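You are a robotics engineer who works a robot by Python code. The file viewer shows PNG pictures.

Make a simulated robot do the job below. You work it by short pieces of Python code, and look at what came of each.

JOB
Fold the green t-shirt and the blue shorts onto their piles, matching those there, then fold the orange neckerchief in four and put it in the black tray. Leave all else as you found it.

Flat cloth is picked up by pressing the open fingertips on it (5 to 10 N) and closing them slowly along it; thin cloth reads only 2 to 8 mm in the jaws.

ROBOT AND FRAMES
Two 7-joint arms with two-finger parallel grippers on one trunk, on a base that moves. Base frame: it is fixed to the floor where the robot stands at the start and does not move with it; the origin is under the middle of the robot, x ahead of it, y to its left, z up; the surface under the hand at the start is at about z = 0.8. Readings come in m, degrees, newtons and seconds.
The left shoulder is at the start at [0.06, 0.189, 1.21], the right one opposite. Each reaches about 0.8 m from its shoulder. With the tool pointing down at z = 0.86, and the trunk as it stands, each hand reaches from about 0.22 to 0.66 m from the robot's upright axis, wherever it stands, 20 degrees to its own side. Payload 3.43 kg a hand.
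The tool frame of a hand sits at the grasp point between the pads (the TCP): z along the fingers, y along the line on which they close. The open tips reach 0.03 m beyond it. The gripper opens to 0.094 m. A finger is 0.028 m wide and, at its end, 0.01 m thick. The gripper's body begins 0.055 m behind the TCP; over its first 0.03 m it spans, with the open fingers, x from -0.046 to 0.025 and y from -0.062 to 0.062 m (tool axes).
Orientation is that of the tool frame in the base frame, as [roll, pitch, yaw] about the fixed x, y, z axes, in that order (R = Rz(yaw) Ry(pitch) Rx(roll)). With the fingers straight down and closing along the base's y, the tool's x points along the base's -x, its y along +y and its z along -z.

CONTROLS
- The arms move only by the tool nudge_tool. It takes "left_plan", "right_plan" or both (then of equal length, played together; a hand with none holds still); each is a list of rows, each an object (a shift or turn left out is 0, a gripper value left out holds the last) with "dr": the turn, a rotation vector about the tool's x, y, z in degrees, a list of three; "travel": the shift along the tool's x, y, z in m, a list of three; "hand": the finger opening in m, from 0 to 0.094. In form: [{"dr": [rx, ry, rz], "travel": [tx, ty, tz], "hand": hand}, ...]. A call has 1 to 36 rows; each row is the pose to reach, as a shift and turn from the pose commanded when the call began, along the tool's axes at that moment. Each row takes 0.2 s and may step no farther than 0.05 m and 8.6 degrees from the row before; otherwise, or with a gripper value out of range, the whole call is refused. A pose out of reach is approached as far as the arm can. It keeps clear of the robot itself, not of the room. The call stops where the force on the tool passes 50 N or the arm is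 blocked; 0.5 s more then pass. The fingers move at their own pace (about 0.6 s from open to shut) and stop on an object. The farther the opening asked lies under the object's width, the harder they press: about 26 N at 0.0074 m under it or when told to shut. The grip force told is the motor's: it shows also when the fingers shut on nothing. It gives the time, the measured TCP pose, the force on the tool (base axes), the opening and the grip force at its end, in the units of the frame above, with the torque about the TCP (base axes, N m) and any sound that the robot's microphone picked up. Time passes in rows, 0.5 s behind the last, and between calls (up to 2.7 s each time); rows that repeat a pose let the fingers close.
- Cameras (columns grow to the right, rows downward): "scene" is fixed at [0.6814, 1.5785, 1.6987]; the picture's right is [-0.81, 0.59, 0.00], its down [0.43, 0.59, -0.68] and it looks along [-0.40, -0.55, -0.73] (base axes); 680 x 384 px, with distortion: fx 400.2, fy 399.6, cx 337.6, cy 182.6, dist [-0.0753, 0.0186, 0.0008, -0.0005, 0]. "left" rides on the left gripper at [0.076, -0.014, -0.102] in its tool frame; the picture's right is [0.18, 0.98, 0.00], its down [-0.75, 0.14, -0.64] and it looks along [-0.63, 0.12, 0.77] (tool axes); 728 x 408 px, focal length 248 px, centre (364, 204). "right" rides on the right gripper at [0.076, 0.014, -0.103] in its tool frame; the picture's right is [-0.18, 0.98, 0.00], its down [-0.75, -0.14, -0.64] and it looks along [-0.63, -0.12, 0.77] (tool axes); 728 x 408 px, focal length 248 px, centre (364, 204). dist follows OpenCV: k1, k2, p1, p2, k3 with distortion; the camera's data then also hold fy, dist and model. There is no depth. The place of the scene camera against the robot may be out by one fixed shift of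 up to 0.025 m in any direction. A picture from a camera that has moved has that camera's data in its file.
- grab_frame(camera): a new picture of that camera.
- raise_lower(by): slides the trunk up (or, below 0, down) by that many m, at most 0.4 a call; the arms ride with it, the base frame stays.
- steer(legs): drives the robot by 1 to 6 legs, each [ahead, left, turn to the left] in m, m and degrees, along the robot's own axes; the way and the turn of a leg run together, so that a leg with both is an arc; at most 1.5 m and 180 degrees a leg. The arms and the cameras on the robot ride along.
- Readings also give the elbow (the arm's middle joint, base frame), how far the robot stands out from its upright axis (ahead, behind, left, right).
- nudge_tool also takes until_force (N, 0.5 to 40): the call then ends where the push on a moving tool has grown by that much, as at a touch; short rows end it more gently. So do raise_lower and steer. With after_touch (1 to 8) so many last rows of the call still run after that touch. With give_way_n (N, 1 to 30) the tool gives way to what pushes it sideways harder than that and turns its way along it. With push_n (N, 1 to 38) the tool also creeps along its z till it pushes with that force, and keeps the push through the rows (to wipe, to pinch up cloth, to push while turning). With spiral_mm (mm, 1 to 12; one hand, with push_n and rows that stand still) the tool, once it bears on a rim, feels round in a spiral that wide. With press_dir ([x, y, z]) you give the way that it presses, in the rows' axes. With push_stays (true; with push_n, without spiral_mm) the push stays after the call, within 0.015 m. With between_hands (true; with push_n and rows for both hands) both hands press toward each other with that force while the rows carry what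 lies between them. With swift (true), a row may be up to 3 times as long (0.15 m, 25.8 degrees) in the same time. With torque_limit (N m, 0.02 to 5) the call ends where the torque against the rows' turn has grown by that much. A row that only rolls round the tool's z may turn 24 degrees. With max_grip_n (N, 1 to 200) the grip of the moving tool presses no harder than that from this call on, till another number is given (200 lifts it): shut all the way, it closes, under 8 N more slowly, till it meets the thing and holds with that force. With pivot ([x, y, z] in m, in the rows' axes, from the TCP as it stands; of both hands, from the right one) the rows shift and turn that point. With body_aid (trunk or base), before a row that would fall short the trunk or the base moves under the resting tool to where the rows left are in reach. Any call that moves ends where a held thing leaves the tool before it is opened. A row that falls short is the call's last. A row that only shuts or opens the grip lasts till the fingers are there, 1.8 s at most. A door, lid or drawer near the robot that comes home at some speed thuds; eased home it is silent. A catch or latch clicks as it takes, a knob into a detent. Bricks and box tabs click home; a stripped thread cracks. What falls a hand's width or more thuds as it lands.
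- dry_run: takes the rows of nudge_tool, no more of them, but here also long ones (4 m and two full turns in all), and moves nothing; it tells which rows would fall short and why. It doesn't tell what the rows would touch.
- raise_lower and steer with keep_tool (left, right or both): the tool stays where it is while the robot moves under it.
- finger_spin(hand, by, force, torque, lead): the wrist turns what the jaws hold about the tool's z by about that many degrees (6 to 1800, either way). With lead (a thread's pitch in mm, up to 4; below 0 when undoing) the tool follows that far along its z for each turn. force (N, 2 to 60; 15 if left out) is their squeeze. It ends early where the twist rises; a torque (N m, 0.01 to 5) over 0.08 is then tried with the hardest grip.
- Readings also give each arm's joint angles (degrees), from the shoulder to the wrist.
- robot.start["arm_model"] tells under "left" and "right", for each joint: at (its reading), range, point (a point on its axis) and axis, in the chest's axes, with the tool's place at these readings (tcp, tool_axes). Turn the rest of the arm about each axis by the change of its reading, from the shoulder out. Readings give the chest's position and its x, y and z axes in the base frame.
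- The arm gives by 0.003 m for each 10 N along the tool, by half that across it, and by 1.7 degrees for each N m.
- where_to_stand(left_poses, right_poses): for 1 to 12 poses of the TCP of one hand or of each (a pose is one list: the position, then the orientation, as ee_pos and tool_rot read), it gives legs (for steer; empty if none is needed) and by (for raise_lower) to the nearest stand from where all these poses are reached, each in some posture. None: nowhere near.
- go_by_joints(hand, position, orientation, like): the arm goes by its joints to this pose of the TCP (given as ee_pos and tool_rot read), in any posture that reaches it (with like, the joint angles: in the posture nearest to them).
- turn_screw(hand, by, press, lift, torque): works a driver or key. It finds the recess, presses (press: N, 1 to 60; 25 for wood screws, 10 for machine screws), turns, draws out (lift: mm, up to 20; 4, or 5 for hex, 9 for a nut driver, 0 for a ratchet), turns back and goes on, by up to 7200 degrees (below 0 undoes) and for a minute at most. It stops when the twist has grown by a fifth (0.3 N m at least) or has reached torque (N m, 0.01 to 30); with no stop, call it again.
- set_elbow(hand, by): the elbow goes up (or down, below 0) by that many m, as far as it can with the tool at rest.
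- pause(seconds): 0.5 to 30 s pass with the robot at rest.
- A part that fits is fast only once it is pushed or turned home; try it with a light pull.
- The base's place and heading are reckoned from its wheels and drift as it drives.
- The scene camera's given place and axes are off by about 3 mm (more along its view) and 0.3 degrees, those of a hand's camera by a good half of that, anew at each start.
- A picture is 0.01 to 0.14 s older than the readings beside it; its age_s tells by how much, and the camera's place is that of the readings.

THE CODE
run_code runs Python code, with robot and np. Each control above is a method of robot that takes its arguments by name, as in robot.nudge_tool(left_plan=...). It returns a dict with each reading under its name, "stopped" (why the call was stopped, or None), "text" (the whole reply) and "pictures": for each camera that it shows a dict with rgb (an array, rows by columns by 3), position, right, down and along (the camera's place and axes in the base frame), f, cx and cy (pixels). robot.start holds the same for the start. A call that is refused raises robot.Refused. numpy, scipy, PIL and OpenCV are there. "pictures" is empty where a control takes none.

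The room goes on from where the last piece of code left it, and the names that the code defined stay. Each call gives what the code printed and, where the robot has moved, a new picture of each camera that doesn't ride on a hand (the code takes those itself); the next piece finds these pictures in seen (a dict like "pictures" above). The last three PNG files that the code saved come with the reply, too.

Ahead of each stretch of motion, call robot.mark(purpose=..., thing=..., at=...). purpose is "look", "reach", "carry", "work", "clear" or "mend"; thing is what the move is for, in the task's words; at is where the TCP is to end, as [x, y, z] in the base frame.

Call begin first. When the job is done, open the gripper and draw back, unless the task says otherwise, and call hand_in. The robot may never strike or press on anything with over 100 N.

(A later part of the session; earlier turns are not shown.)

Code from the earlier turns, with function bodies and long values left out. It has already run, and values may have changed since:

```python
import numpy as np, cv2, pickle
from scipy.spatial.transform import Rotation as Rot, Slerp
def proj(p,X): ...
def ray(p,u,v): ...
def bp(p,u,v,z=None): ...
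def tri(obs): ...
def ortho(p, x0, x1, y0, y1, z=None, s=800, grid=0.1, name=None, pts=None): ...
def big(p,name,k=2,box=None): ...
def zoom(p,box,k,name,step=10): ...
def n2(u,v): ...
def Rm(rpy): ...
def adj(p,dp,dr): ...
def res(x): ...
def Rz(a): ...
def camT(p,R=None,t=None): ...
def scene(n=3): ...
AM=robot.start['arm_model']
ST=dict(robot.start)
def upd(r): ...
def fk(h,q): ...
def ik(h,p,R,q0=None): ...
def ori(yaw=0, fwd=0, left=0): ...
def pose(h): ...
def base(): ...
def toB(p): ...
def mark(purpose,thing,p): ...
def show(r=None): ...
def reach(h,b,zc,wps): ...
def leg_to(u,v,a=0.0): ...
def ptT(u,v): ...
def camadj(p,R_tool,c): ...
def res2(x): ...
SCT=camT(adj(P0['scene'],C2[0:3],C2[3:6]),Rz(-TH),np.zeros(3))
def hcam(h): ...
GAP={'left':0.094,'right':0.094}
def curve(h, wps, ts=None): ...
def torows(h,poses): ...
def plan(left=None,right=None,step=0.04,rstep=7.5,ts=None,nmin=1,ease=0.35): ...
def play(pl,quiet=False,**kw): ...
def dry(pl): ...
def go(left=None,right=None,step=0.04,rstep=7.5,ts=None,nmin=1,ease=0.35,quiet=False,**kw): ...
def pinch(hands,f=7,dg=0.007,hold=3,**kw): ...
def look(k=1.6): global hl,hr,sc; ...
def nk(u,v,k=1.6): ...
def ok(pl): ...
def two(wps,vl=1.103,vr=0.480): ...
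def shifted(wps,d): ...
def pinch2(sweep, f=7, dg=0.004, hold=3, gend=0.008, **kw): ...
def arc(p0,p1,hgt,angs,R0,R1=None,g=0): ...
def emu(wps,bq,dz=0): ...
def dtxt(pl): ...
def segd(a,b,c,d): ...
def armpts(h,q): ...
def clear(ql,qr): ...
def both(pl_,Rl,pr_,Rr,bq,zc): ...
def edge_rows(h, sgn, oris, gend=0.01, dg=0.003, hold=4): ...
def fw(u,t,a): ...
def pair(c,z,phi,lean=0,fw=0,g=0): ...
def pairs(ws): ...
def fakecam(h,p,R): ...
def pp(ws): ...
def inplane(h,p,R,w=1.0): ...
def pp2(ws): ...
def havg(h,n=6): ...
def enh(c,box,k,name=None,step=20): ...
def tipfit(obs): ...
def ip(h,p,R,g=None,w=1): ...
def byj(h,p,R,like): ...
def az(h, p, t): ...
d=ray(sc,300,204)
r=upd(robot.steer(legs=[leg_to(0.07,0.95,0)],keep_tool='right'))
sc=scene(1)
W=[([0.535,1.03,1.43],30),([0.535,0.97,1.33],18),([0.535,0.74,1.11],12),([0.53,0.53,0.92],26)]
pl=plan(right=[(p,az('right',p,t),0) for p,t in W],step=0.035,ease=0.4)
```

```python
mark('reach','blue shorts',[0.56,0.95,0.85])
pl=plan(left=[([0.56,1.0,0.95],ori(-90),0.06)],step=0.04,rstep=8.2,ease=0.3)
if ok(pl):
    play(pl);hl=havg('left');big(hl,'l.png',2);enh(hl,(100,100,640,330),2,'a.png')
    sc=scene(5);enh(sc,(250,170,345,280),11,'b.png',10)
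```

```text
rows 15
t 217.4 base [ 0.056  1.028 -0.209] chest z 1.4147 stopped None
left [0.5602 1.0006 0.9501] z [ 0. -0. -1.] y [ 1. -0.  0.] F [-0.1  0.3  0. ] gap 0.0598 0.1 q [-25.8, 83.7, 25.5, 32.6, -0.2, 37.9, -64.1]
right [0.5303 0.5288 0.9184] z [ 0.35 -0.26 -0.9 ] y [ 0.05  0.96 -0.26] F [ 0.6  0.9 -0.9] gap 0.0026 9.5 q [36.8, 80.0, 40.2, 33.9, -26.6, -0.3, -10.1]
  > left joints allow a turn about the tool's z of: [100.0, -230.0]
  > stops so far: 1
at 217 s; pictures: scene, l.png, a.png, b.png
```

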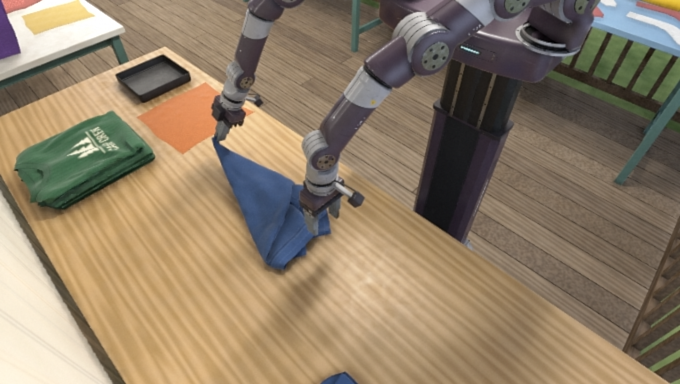

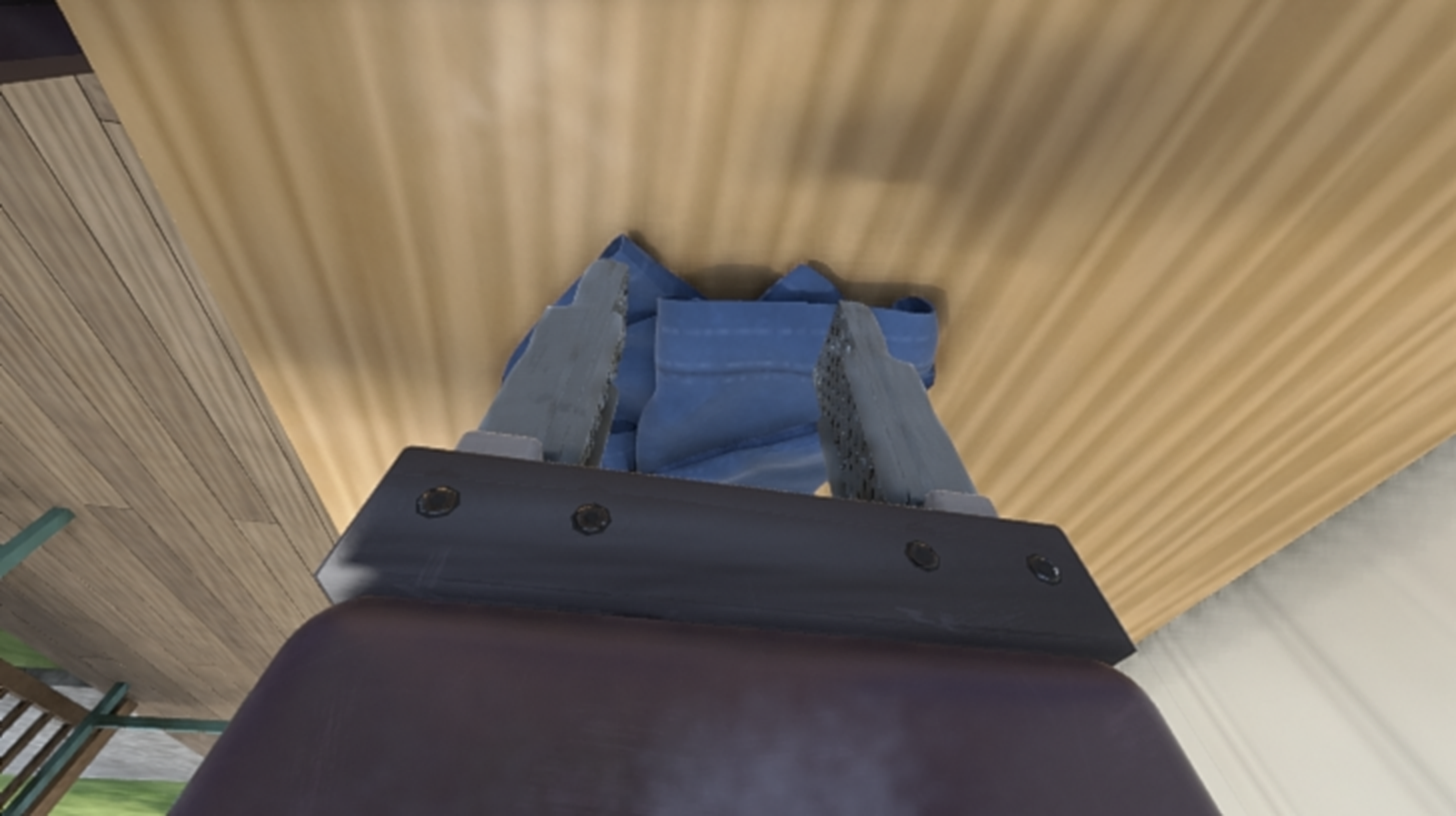

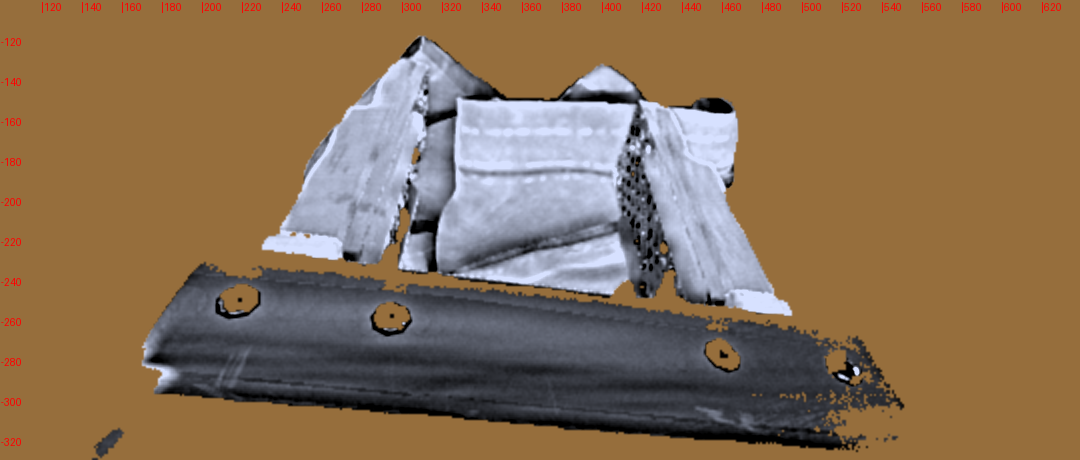

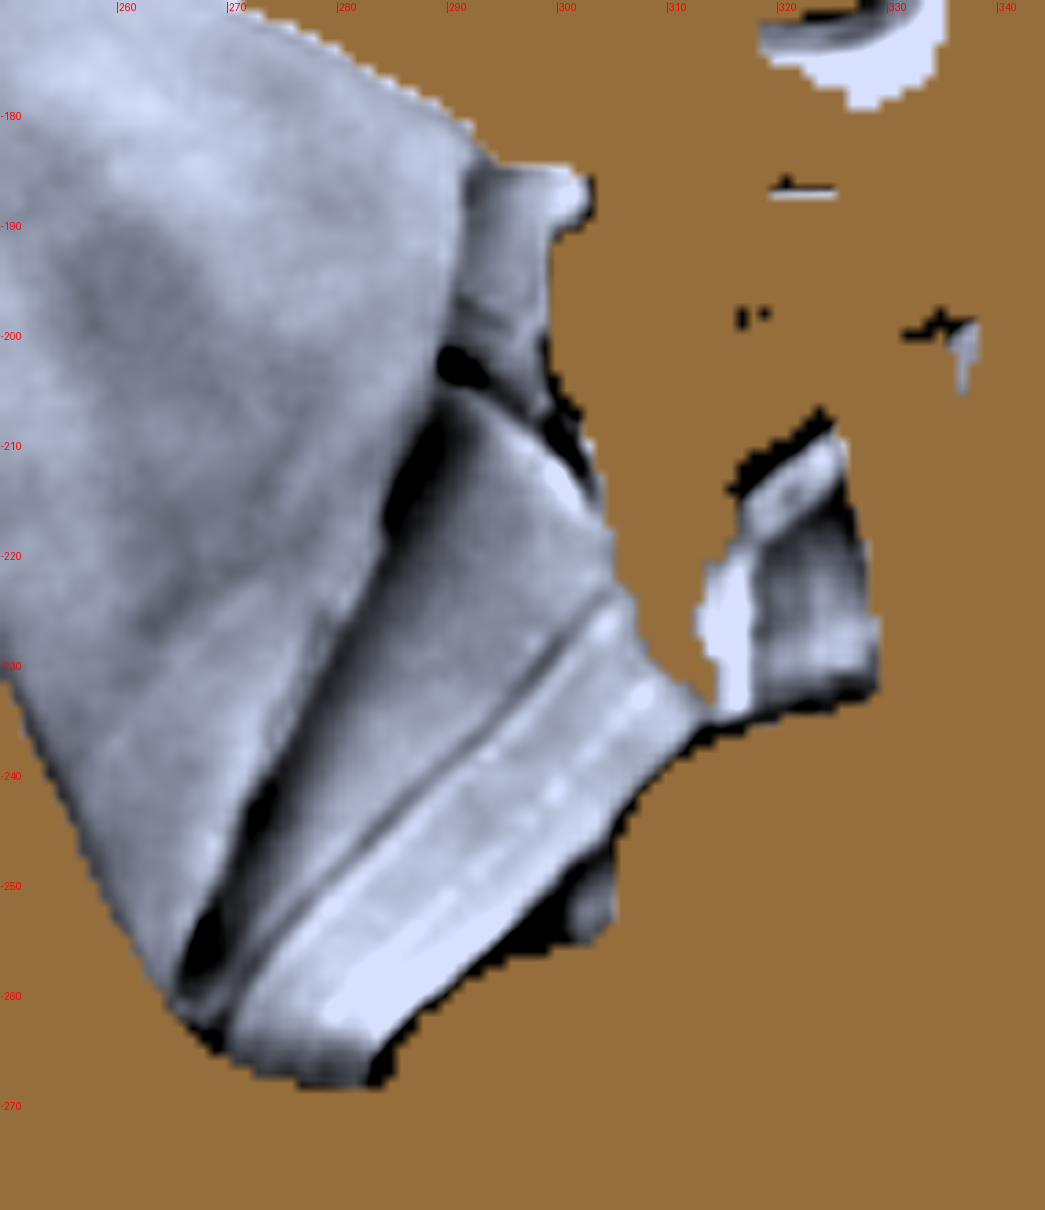

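```python
enh(hl,(280,105,480,245),8,'a.png',10); big(hl,'b.png',8,(280,105,480,245))
scp=dict(SCT)
for nm,a,b_ in[('corner',(329,149),(318.5,229)),('tipN',(311,117),(329.5,233)),('tipM',(401,132),(304.5,255)),('curl',(462,149),(284,268))]:
    X,e=tri([(hl,*a),(scp,*b_)]);print(nm,np.round(X,3),e)
```

```text
corner [0.535 0.954 0.828] [array([-0.1,  1.1]), array([0.3, 0.3])]
tipN [0.514 0.974 0.807] [array([0.3, 1.8]), array([0.5, 0.4])]
tipM [0.607 0.974 0.804] [array([-0.1,  1.2]), array([0.4, 0.3])]
curl [0.673 0.972 0.815] [array([-0.3,  1.7]), array([0.5, 0.5])]
at 217 s; pictures: a.png, b.png
```

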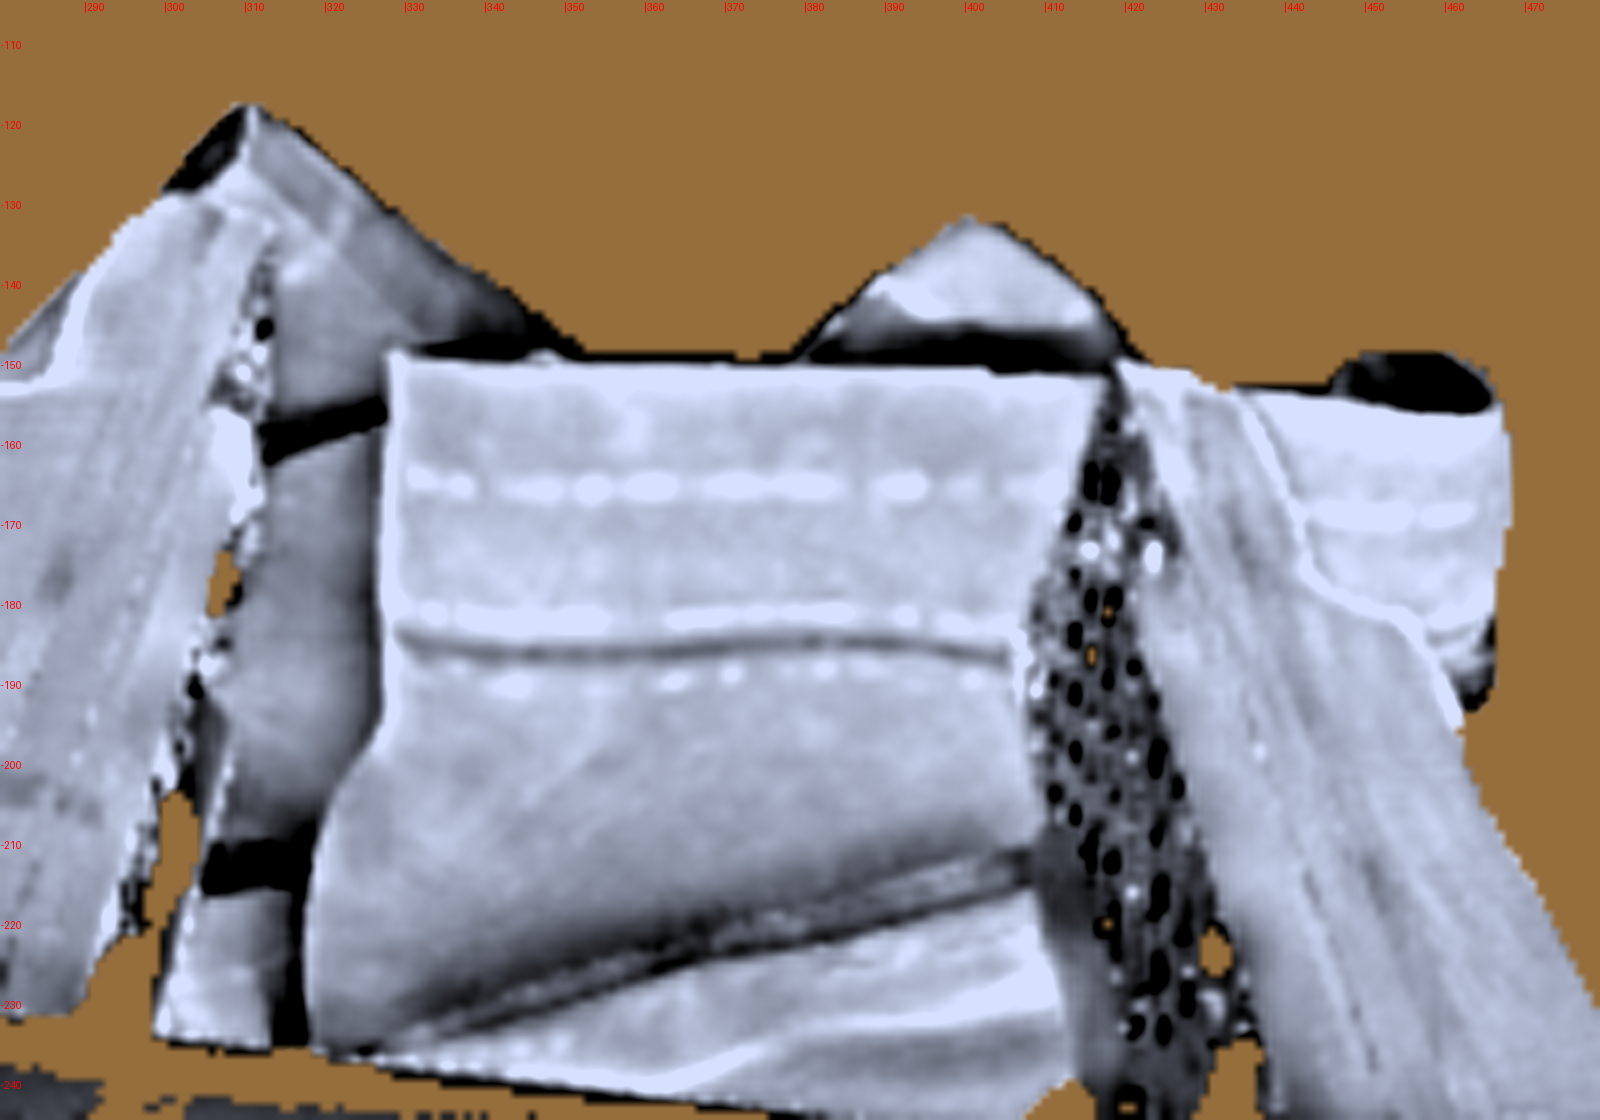

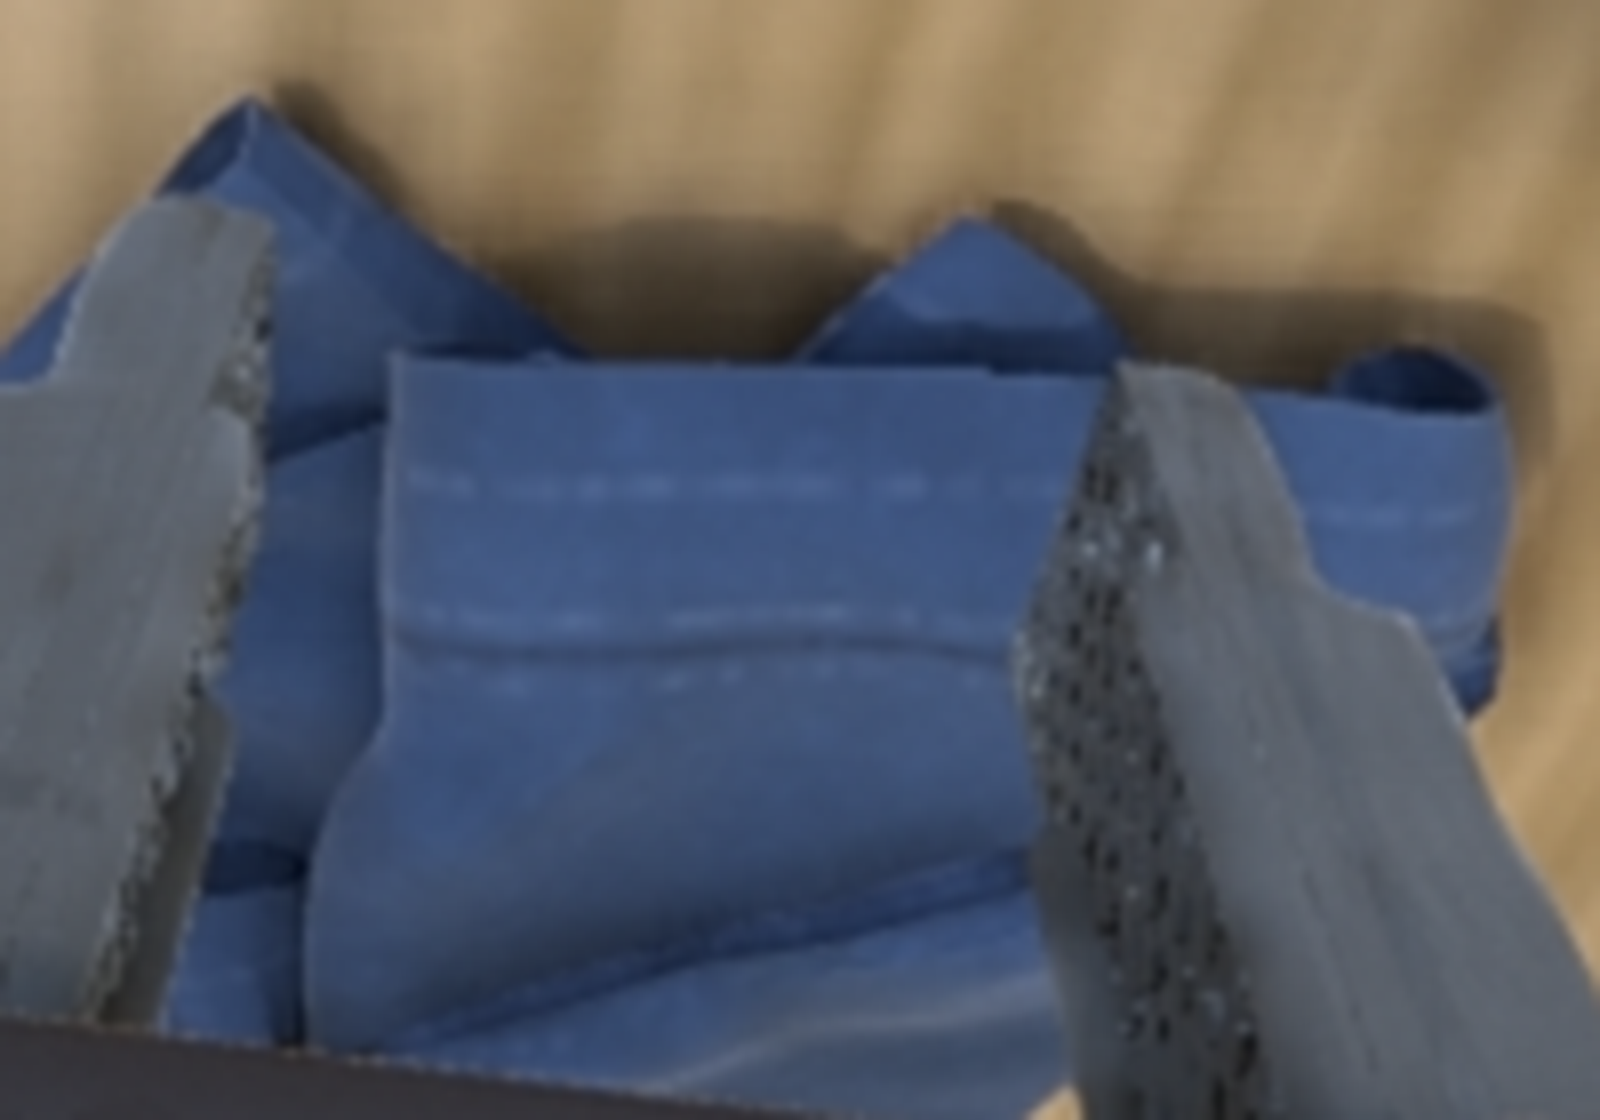

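```python
mark('clear','blue shorts',[0.53,0.53,0.92])
r=upd(robot.nudge_tool(right_plan=[{'hand':0.05}]));GAP['right']=0.05
mark('reach','blue shorts',[0.46,0.88,0.85])
byj('right',[0.455,0.85,0.965],ori(0),[0,55,40,70,0,15,0])
hr=havg('right');big(hr,'r.png',2);enh(hr,(330,100,660,300),5,'a.png')
```

```text
ik [-2. 56. 46. 73. -1.  5.  3.] 0.0
t 220.5 base [ 0.056  1.028 -0.209] chest z 1.4143 stopped None
left [0.5603 1.001  0.95  ] z [ 0. -0. -1.] y [ 1. -0.  0.] F [-0.5  0.2 -0.1] gap 0.0598 0.1 q [-25.9, 83.8, 25.3, 32.5, -0.2, 38.1, -64.0]
right [0.4555 0.8506 0.9662] z [ 0.01 -0.   -1.  ] y [ 0.  1. -0.] F [ 0.4  0.5 -0.3] gap 0.0499 0.1 q [-2.2, 54.8, 47.6, 72.3, -2.3, 4.8, 4.5]
  > stops so far: 1
at 221 s; pictures: scene, r.png, a.png
```

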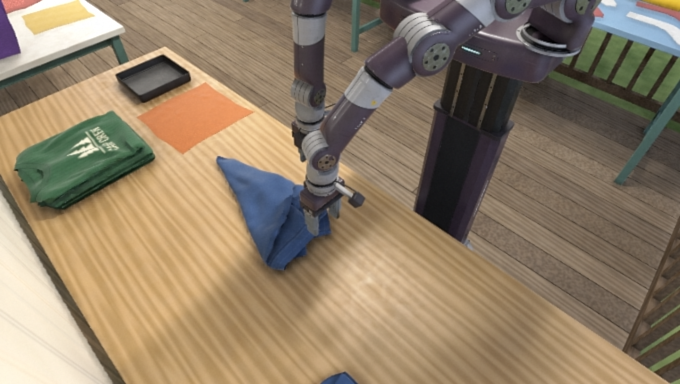

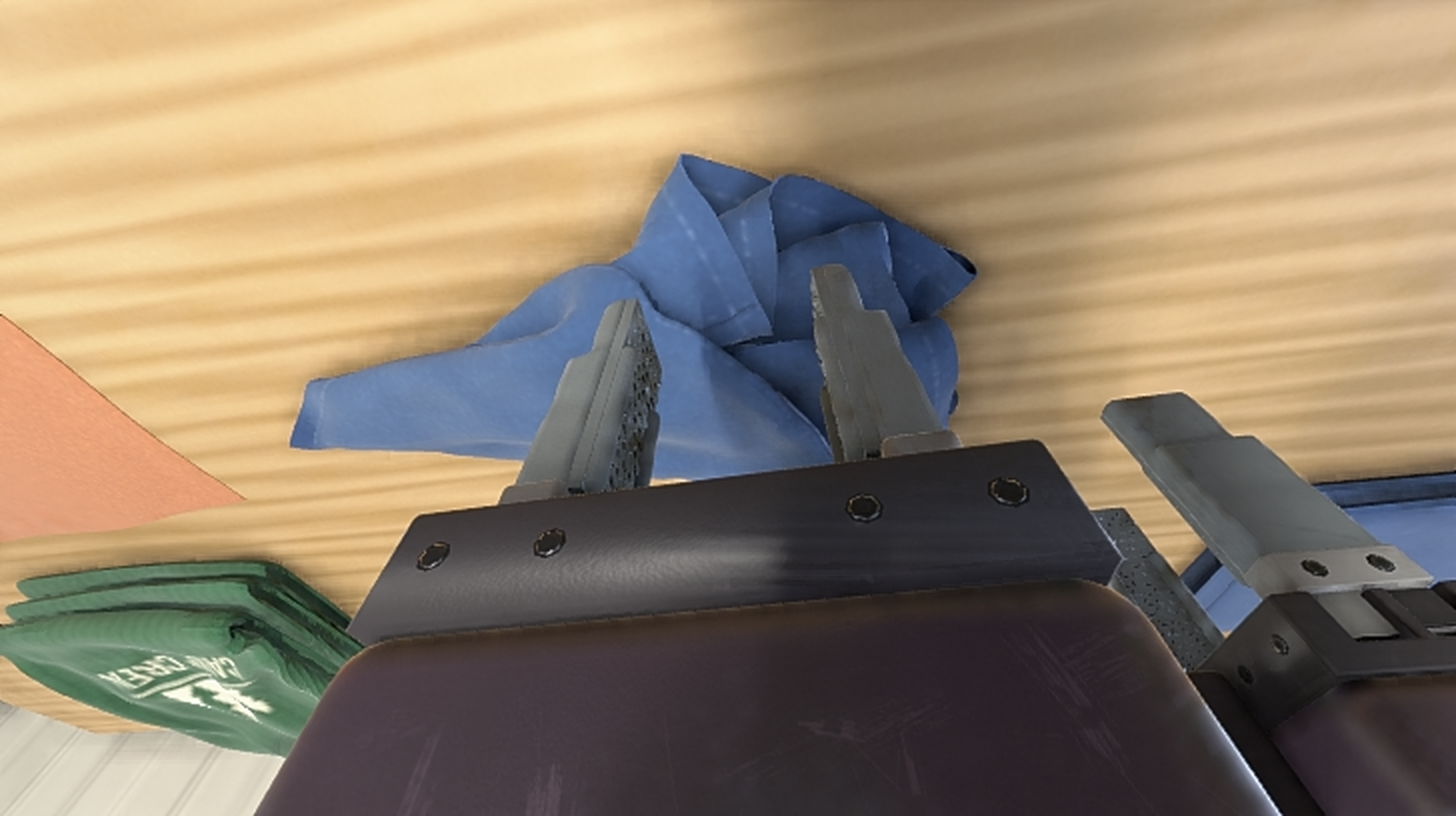

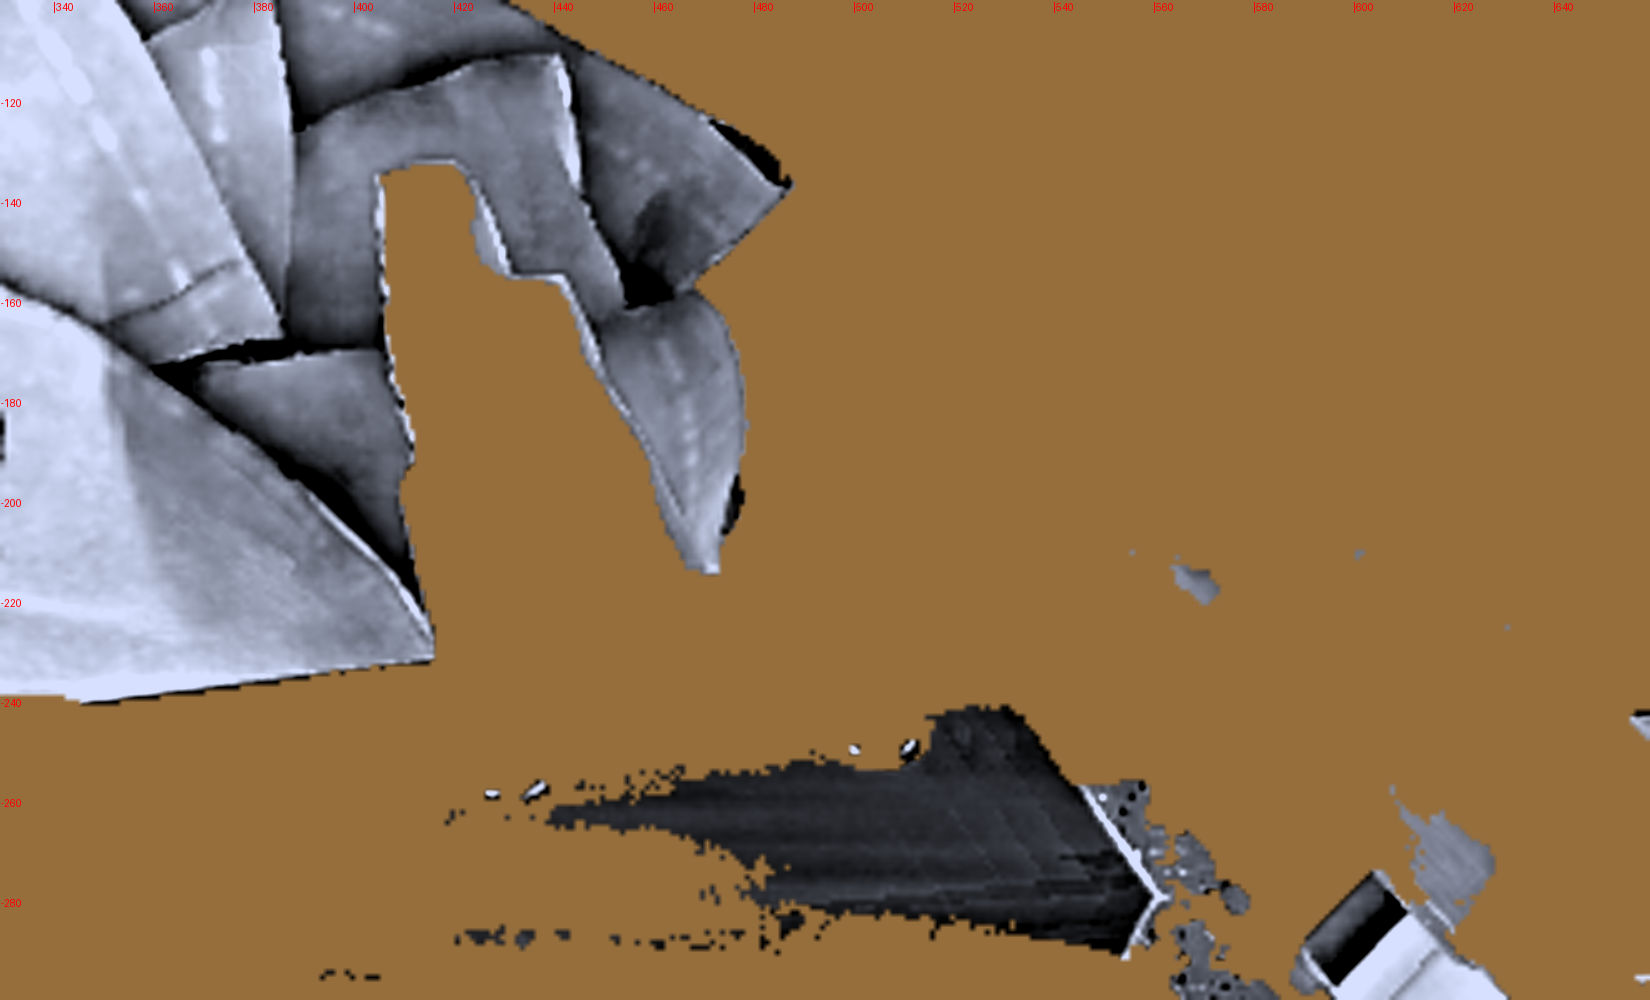

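```python
import inspect
look(2)
print(base(), pose('left'), pose('right'))
```

```text
[ 0.05629077  1.02820897 -0.20897618] (array([0.56028736, 1.00102935, 0.95      ]), array([[ 1.90199198e-03,  9.99992099e-01,  3.49064510e-03],
       [ 9.99998191e-01, -1.90198039e-03, -6.63919099e-06],
       [ 2.16840434e-19,  3.49065142e-03, -9.99993908e-01]])) (array([0.45549639, 0.85061921, 0.9662    ]), array([[-9.99975618e-01,  1.68848226e-04,  6.98097615e-03],
       [ 1.56660056e-04,  9.99998463e-01, -1.74642205e-03],
       [-6.98126030e-03, -1.74528583e-03, -9.99974108e-01]]))
at 221 s; pictures: l.png, r.png, s.png
```

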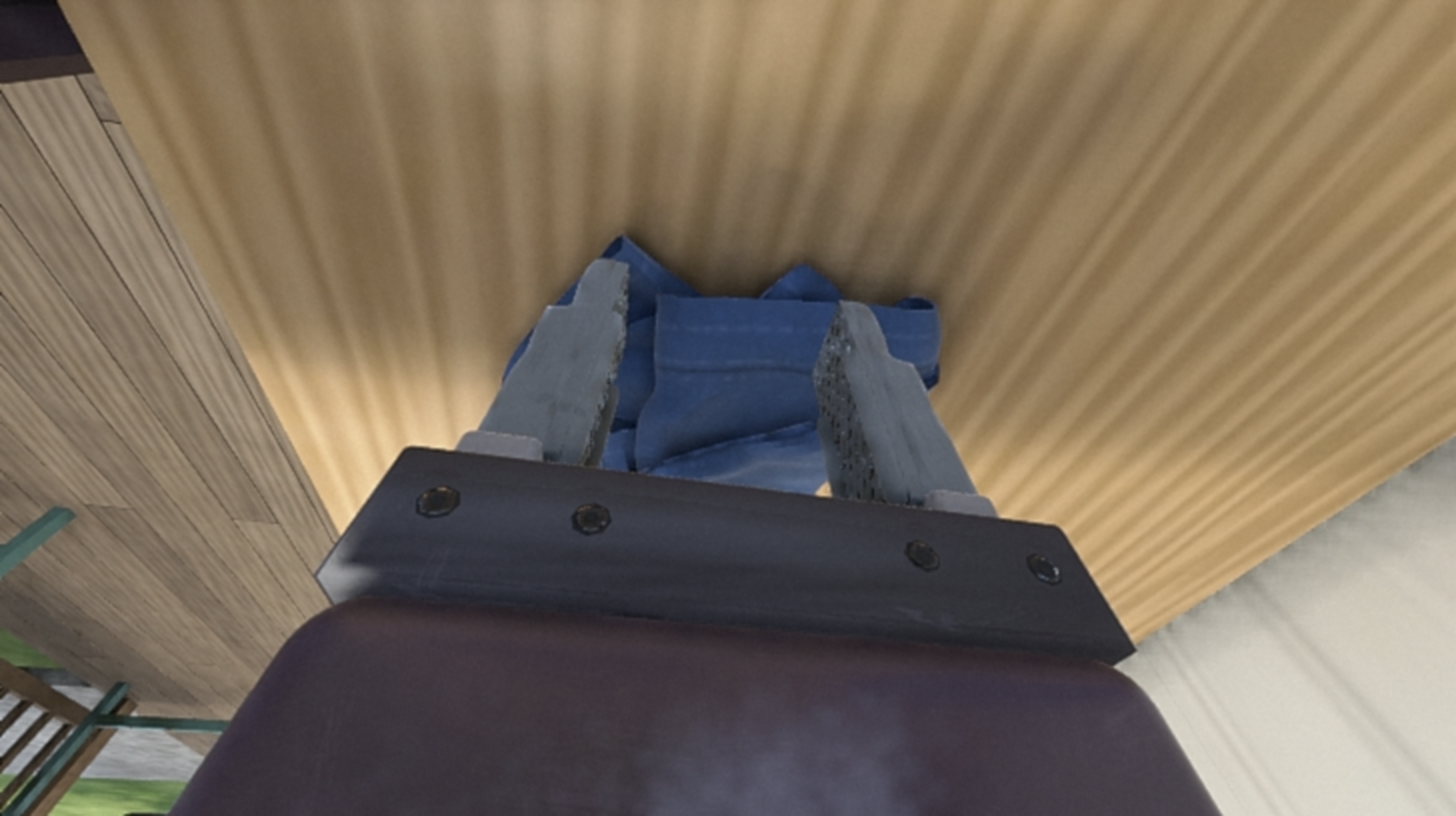

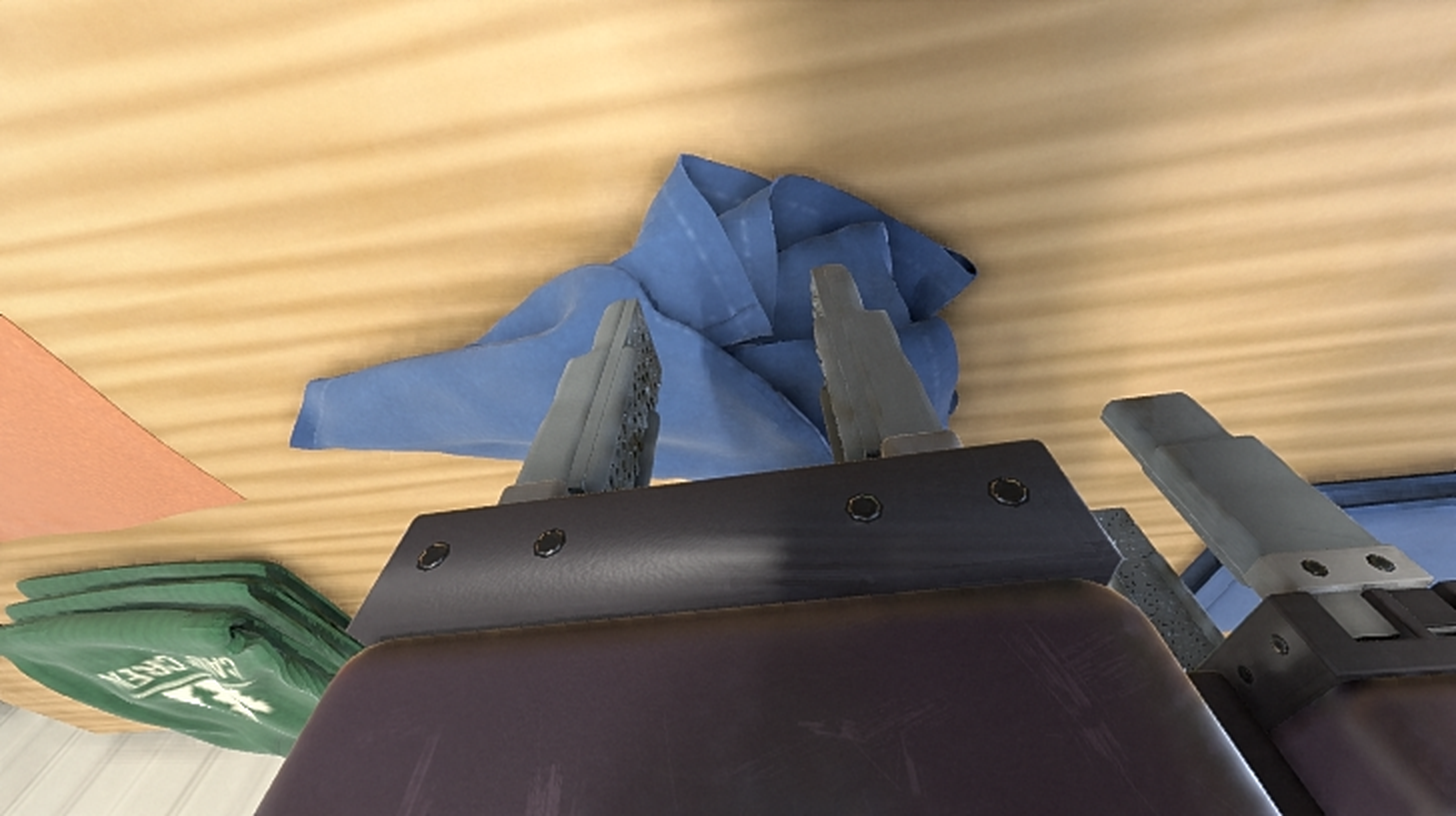

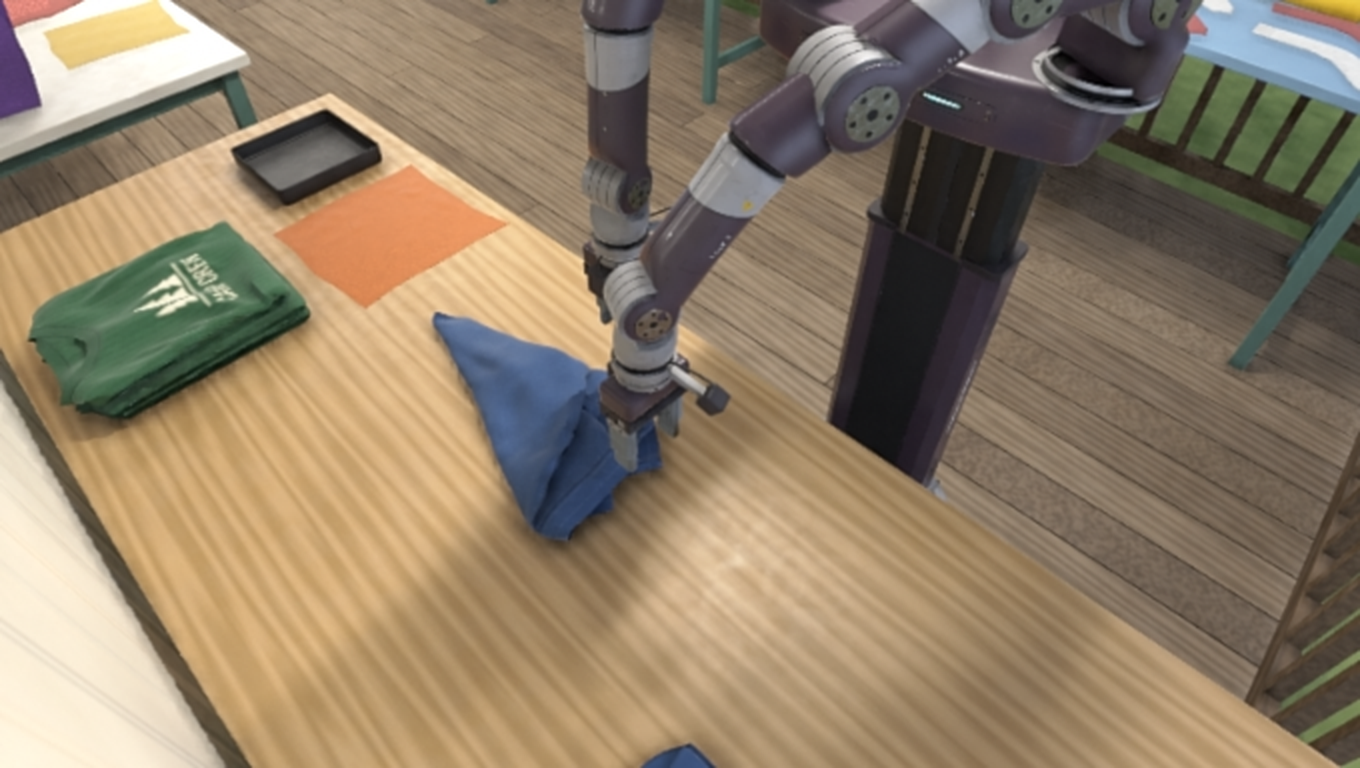

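```python
enh(hl,(240,100,490,260),5,'a.png')
enh(hr,(280,60,510,250),5,'b.png')
```

```text
at 221 s; pictures: a.png, b.png
```

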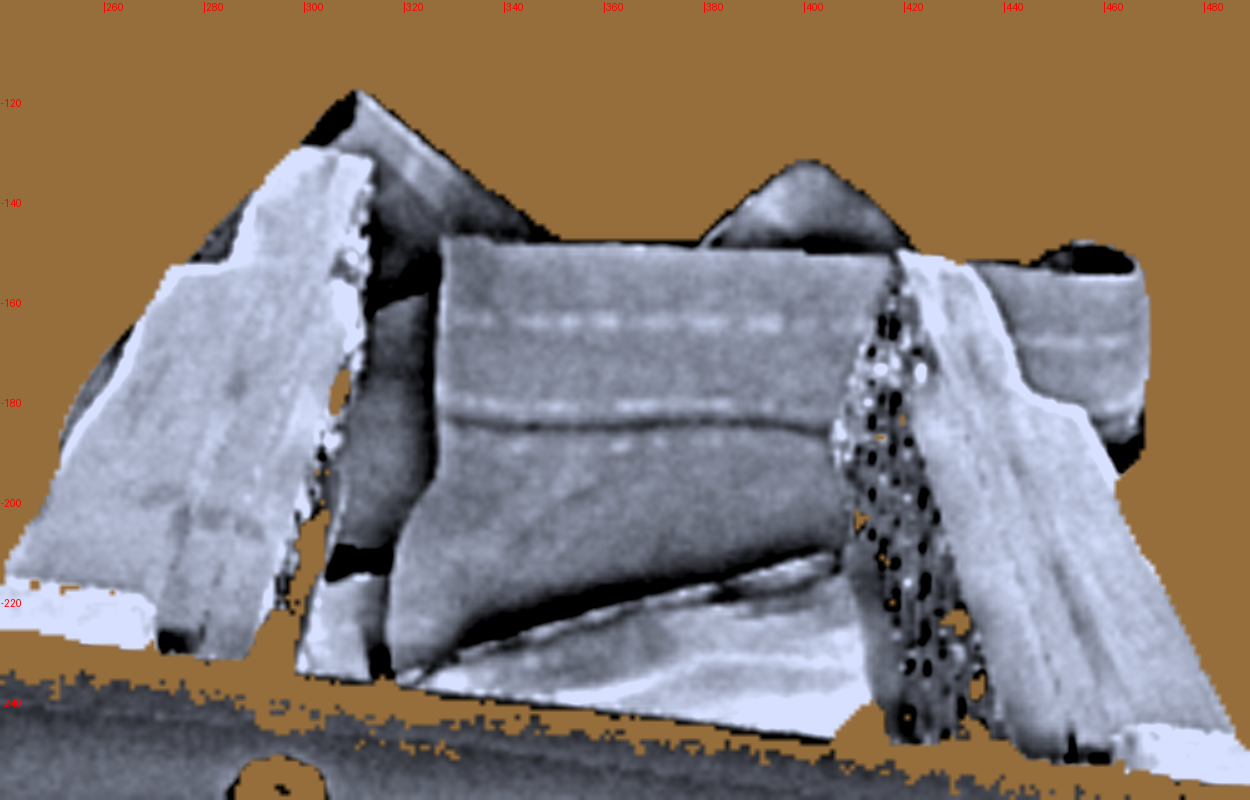

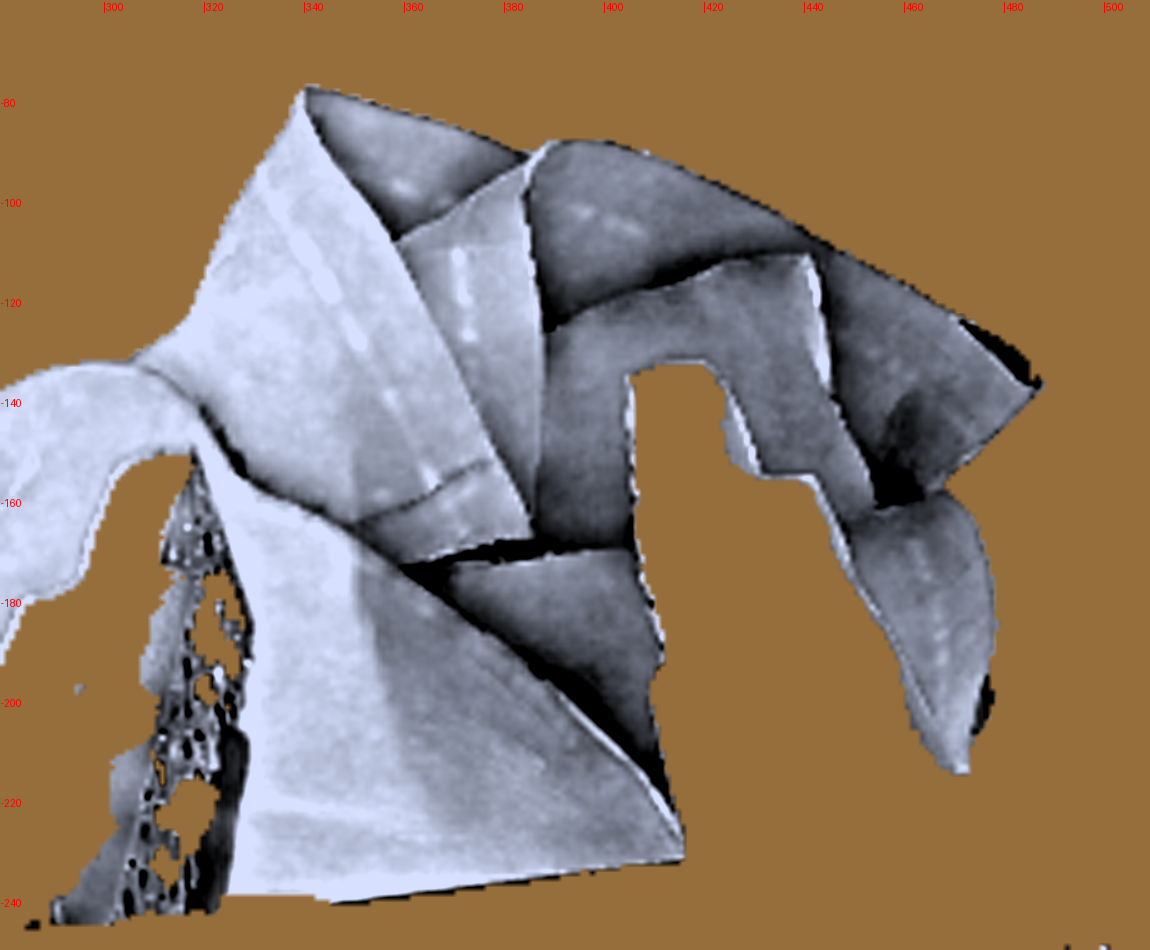

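```python
print(AM['left']['range'],AM['right']['range'])
show()
def tcp_of(X,R,g,sgn): return np.array(X,float)-R@[0,sgn*g/2,0.03]
for fw in (0,10,20):
    Rs=ori(0,0,-45)@Rot.from_rotvec([0,np.radians(-fw),0]).as_matrix()
    pre=tcp_of((0.562,0.985,0.818),Rs,0.045,1)
    pl=plan(left=[(pre,Rs,0.045),(pre+[0,-0.05,-0.003],Rs,0.045)])
    print(fw,np.round(Rs[:,2],2),np.round(pre,3),dtxt(pl))
    reach('left',base(),1.414,[(pre,Rs)])
```

```text
[[-129.0, 129.0], [-18.0, 155.0], [-26.0, 95.0], [2.0, 147.0], [-164.0, 164.0], [-115.0, 55.0], [-172.0, 172.0]] [[-129.0, 129.0], [-18.0, 155.0], [-26.0, 95.0], [2.0, 147.0], [-164.0, 164.0], [-115.0, 55.0], [-172.0, 172.0]]
t 220.5 base [ 0.056  1.028 -0.209] chest z 1.4143 stopped None
left [0.5603 1.001  0.95  ] z [ 0. -0. -1.] y [ 1. -0.  0.] F [-0.5  0.2 -0.1] gap 0.0598 0.1 q [-25.9, 83.8, 25.3, 32.5, -0.2, 38.1, -64.0]
right [0.4555 0.8506 0.9662] z [ 0.01 -0.   -1.  ] y [ 0.  1. -0.] F [ 0.4  0.5 -0.3] gap 0.0499 0.1 q [-2.2, 54.8, 47.6, 72.3, -2.3, 4.8, 4.5]
0 [ 0.   -0.71 -0.71] [0.562 0.99  0.855] 20 rows: left hand would fall short: row 8, 9, 10, 11, 12, 13, 14, 15, 16, 17, 18, 19, 20 (row 8: the arm would meet the robot's body short by 0.004 m and 4.0 degrees;
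left [0.56 0.99 0.86] err 11 mm 3.3 deg [-11. 133. -12.  20.  64.  48. -36.]
10 [ 0.17 -0.7  -0.7 ] [0.557 0.99  0.855] 21 rows: left hand would fall short: row 15, 16, 17, 18, 19, 20, 21 (row 15: the arm would meet the robot's body short by 0.004 m and 6.0 degrees;
left [0.56 0.99 0.85] err 0 mm 0.0 deg [-11. 121.   5.  23.  82.  41. -54.]
20 [ 0.34 -0.66 -0.66] [0.552 0.989 0.854] 21 rows: left hand would fall short: row 21 (row 21: the arm would meet the robot's body short by 0.01 m and 0.0 degrees; 
left [0.55 0.99 0.85] err 0 mm 0.0 deg [-14. 110.  27.  20. 107.  36. -77.]
at 221 s; pictures: scene
```

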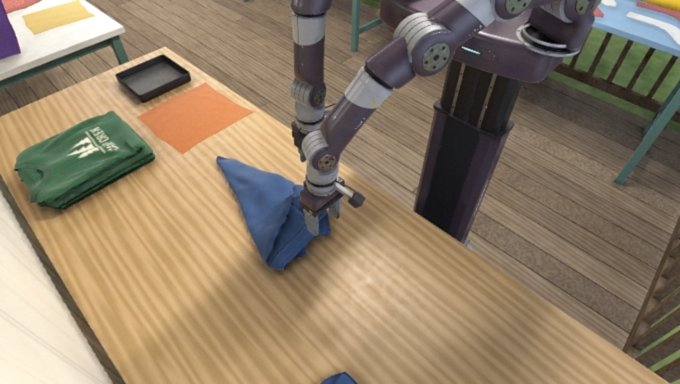

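```python
for du,dv in((0.06,0),(0.09,0),(0.09,-0.05),(0.12,-0.05)):
  for yw in (0,12):
    Rs=Rz(np.radians(yw))@ori(0,0,-45)
    pre=tcp_of((0.562,0.985,0.818),Rs,0.045,1)
    b=base(); bq=(b[0]+du,b[1]+dv,b[2])
    pl=plan(left=emu([(pre,Rs,0.045),(pre+[0,-0.05,-0.003],Rs,0.045)],bq))
    print(du,dv,yw,dtxt(pl))
    reach('left',bq,1.414,[(pre,Rs)])
```

```text
0.06 0 0 20 rows: left hand would fall short: row 20 (row 20: the arm would meet the robot's body short by 0.01 m and 0.0 degrees; 
left [0.56 0.99 0.86] err 0 mm 0.0 deg [-12. 111.  16.  29.  78.  45. -56.]
0.06 0 12 22 rows: every row is in reach
left [0.56 0.99 0.86] err 0 mm 0.0 deg [-13. 103.  30.  29.  96.  40. -64.]
0.09 0 0 20 rows: every row is in reach
left [0.56 0.99 0.86] err 0 mm 0.0 deg [-13. 103.  28.  32.  85.  44. -65.]
0.09 0 12 22 rows: every row is in reach
left [0.56 0.99 0.86] err 0 mm 0.0 deg [-14.  97.  40.  30. 103.  41. -72.]
0.09 -0.05 0 20 rows: every row is in reach
left [0.56 0.99 0.86] err 0 mm 0.0 deg [ -5. 102.  29.  34.  80.  46. -69.]
0.09 -0.05 12 22 rows: every row is in reach
left [0.56 0.99 0.86] err 0 mm 0.0 deg [ -6.  96.  41.  33.  97.  43. -75.]
0.12 -0.05 0 20 rows: every row is in reach
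left [0.56 0.99 0.86] err 0 mm 0.0 deg [ -5.  97.  38.  36.  85.  45. -76.]
0.12 -0.05 12 22 rows: every row is in reach
left [0.56 0.99 0.86] err 0 mm 0.0 deg [ -6.  92.  48.  34. 103.  43. -82.]
at 221 s; pictures: scene
```

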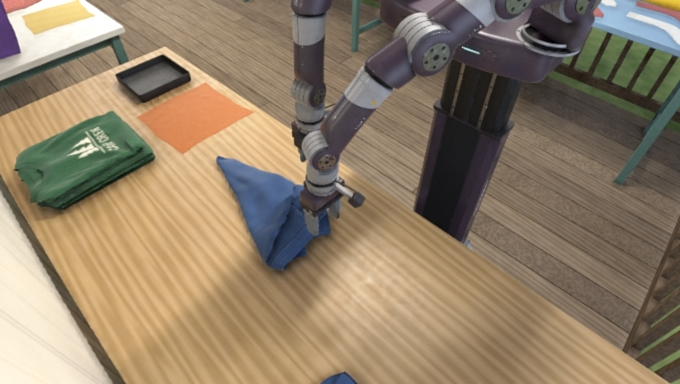

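```python
hl0,hr0=hl,hr
Rs=Rz(np.radians(6))@ori(0,0,-45)
pre=tcp_of((0.558,0.985,0.820),Rs,0.045,1)
mark('reach','blue shorts, waist corner',pre+[0,-0.045,-0.005])
r=upd(robot.steer(legs=[leg_to(0.15,0.998,0)])); show(r)
hl1=havg('left');hr1=havg('right')
pl=plan(left=[(pre+[0.03,0.012,0.05],Slerp([0,1],Rot.from_matrix([pose('left')[1],Rs]))(0.6).as_matrix(),0.05),(pre,Rs,0.045)])
if ok(pl): play(pl)
hl=havg('left');hr=havg('right')
big(hl,'l.png',2);big(hr,'r.png',2);big(hl1,'s.png',2)
```

```text
t 222.3 base [ 0.146  0.999 -0.209] chest z 1.4144 stopped None
left [0.6541 0.9717 0.9499] z [ 0.  0. -1.] y [1. 0. 0.] F [-0.8  0.5  0.2] gap 0.0598 0.0 q [-25.9, 83.5, 25.6, 32.8, -0.2, 37.8, -63.9]
right [0.5491 0.8207 0.9658] z [-0.  0. -1.] y [-0.  1.  0.] F [0.4 0.4 0.1] gap 0.0499 0.0 q [-2.0, 54.8, 47.5, 72.4, 0.7, 5.0, 1.2]
  > stops so far: 1
rows 19
t 227.2 base [ 0.146  0.999 -0.209] chest z 1.4145 stopped None
left [0.5565 0.9896 0.8573] z [ 0.07 -0.7  -0.71] y [-0.07  0.7  -0.71] F [-0.4 -0.1  0.3] gap 0.0449 0.1 q [-9.1, 95.1, 45.5, 24.2, 89.5, 42.9, -68.6]
right [0.5482 0.8214 0.9662] z [ 0.  0. -1.] y [-0.  1.  0.] F [0.  0.1 0. ] gap 0.0499 0.1 q [-2.0, 55.0, 47.4, 72.2, 0.7, 5.2, 1.2]
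  > left joints allow a turn about the tool's z of: [110.0, -250.0]
  > stops so far: 1
at 227 s; pictures: scene, l.png, r.png, s.png
```

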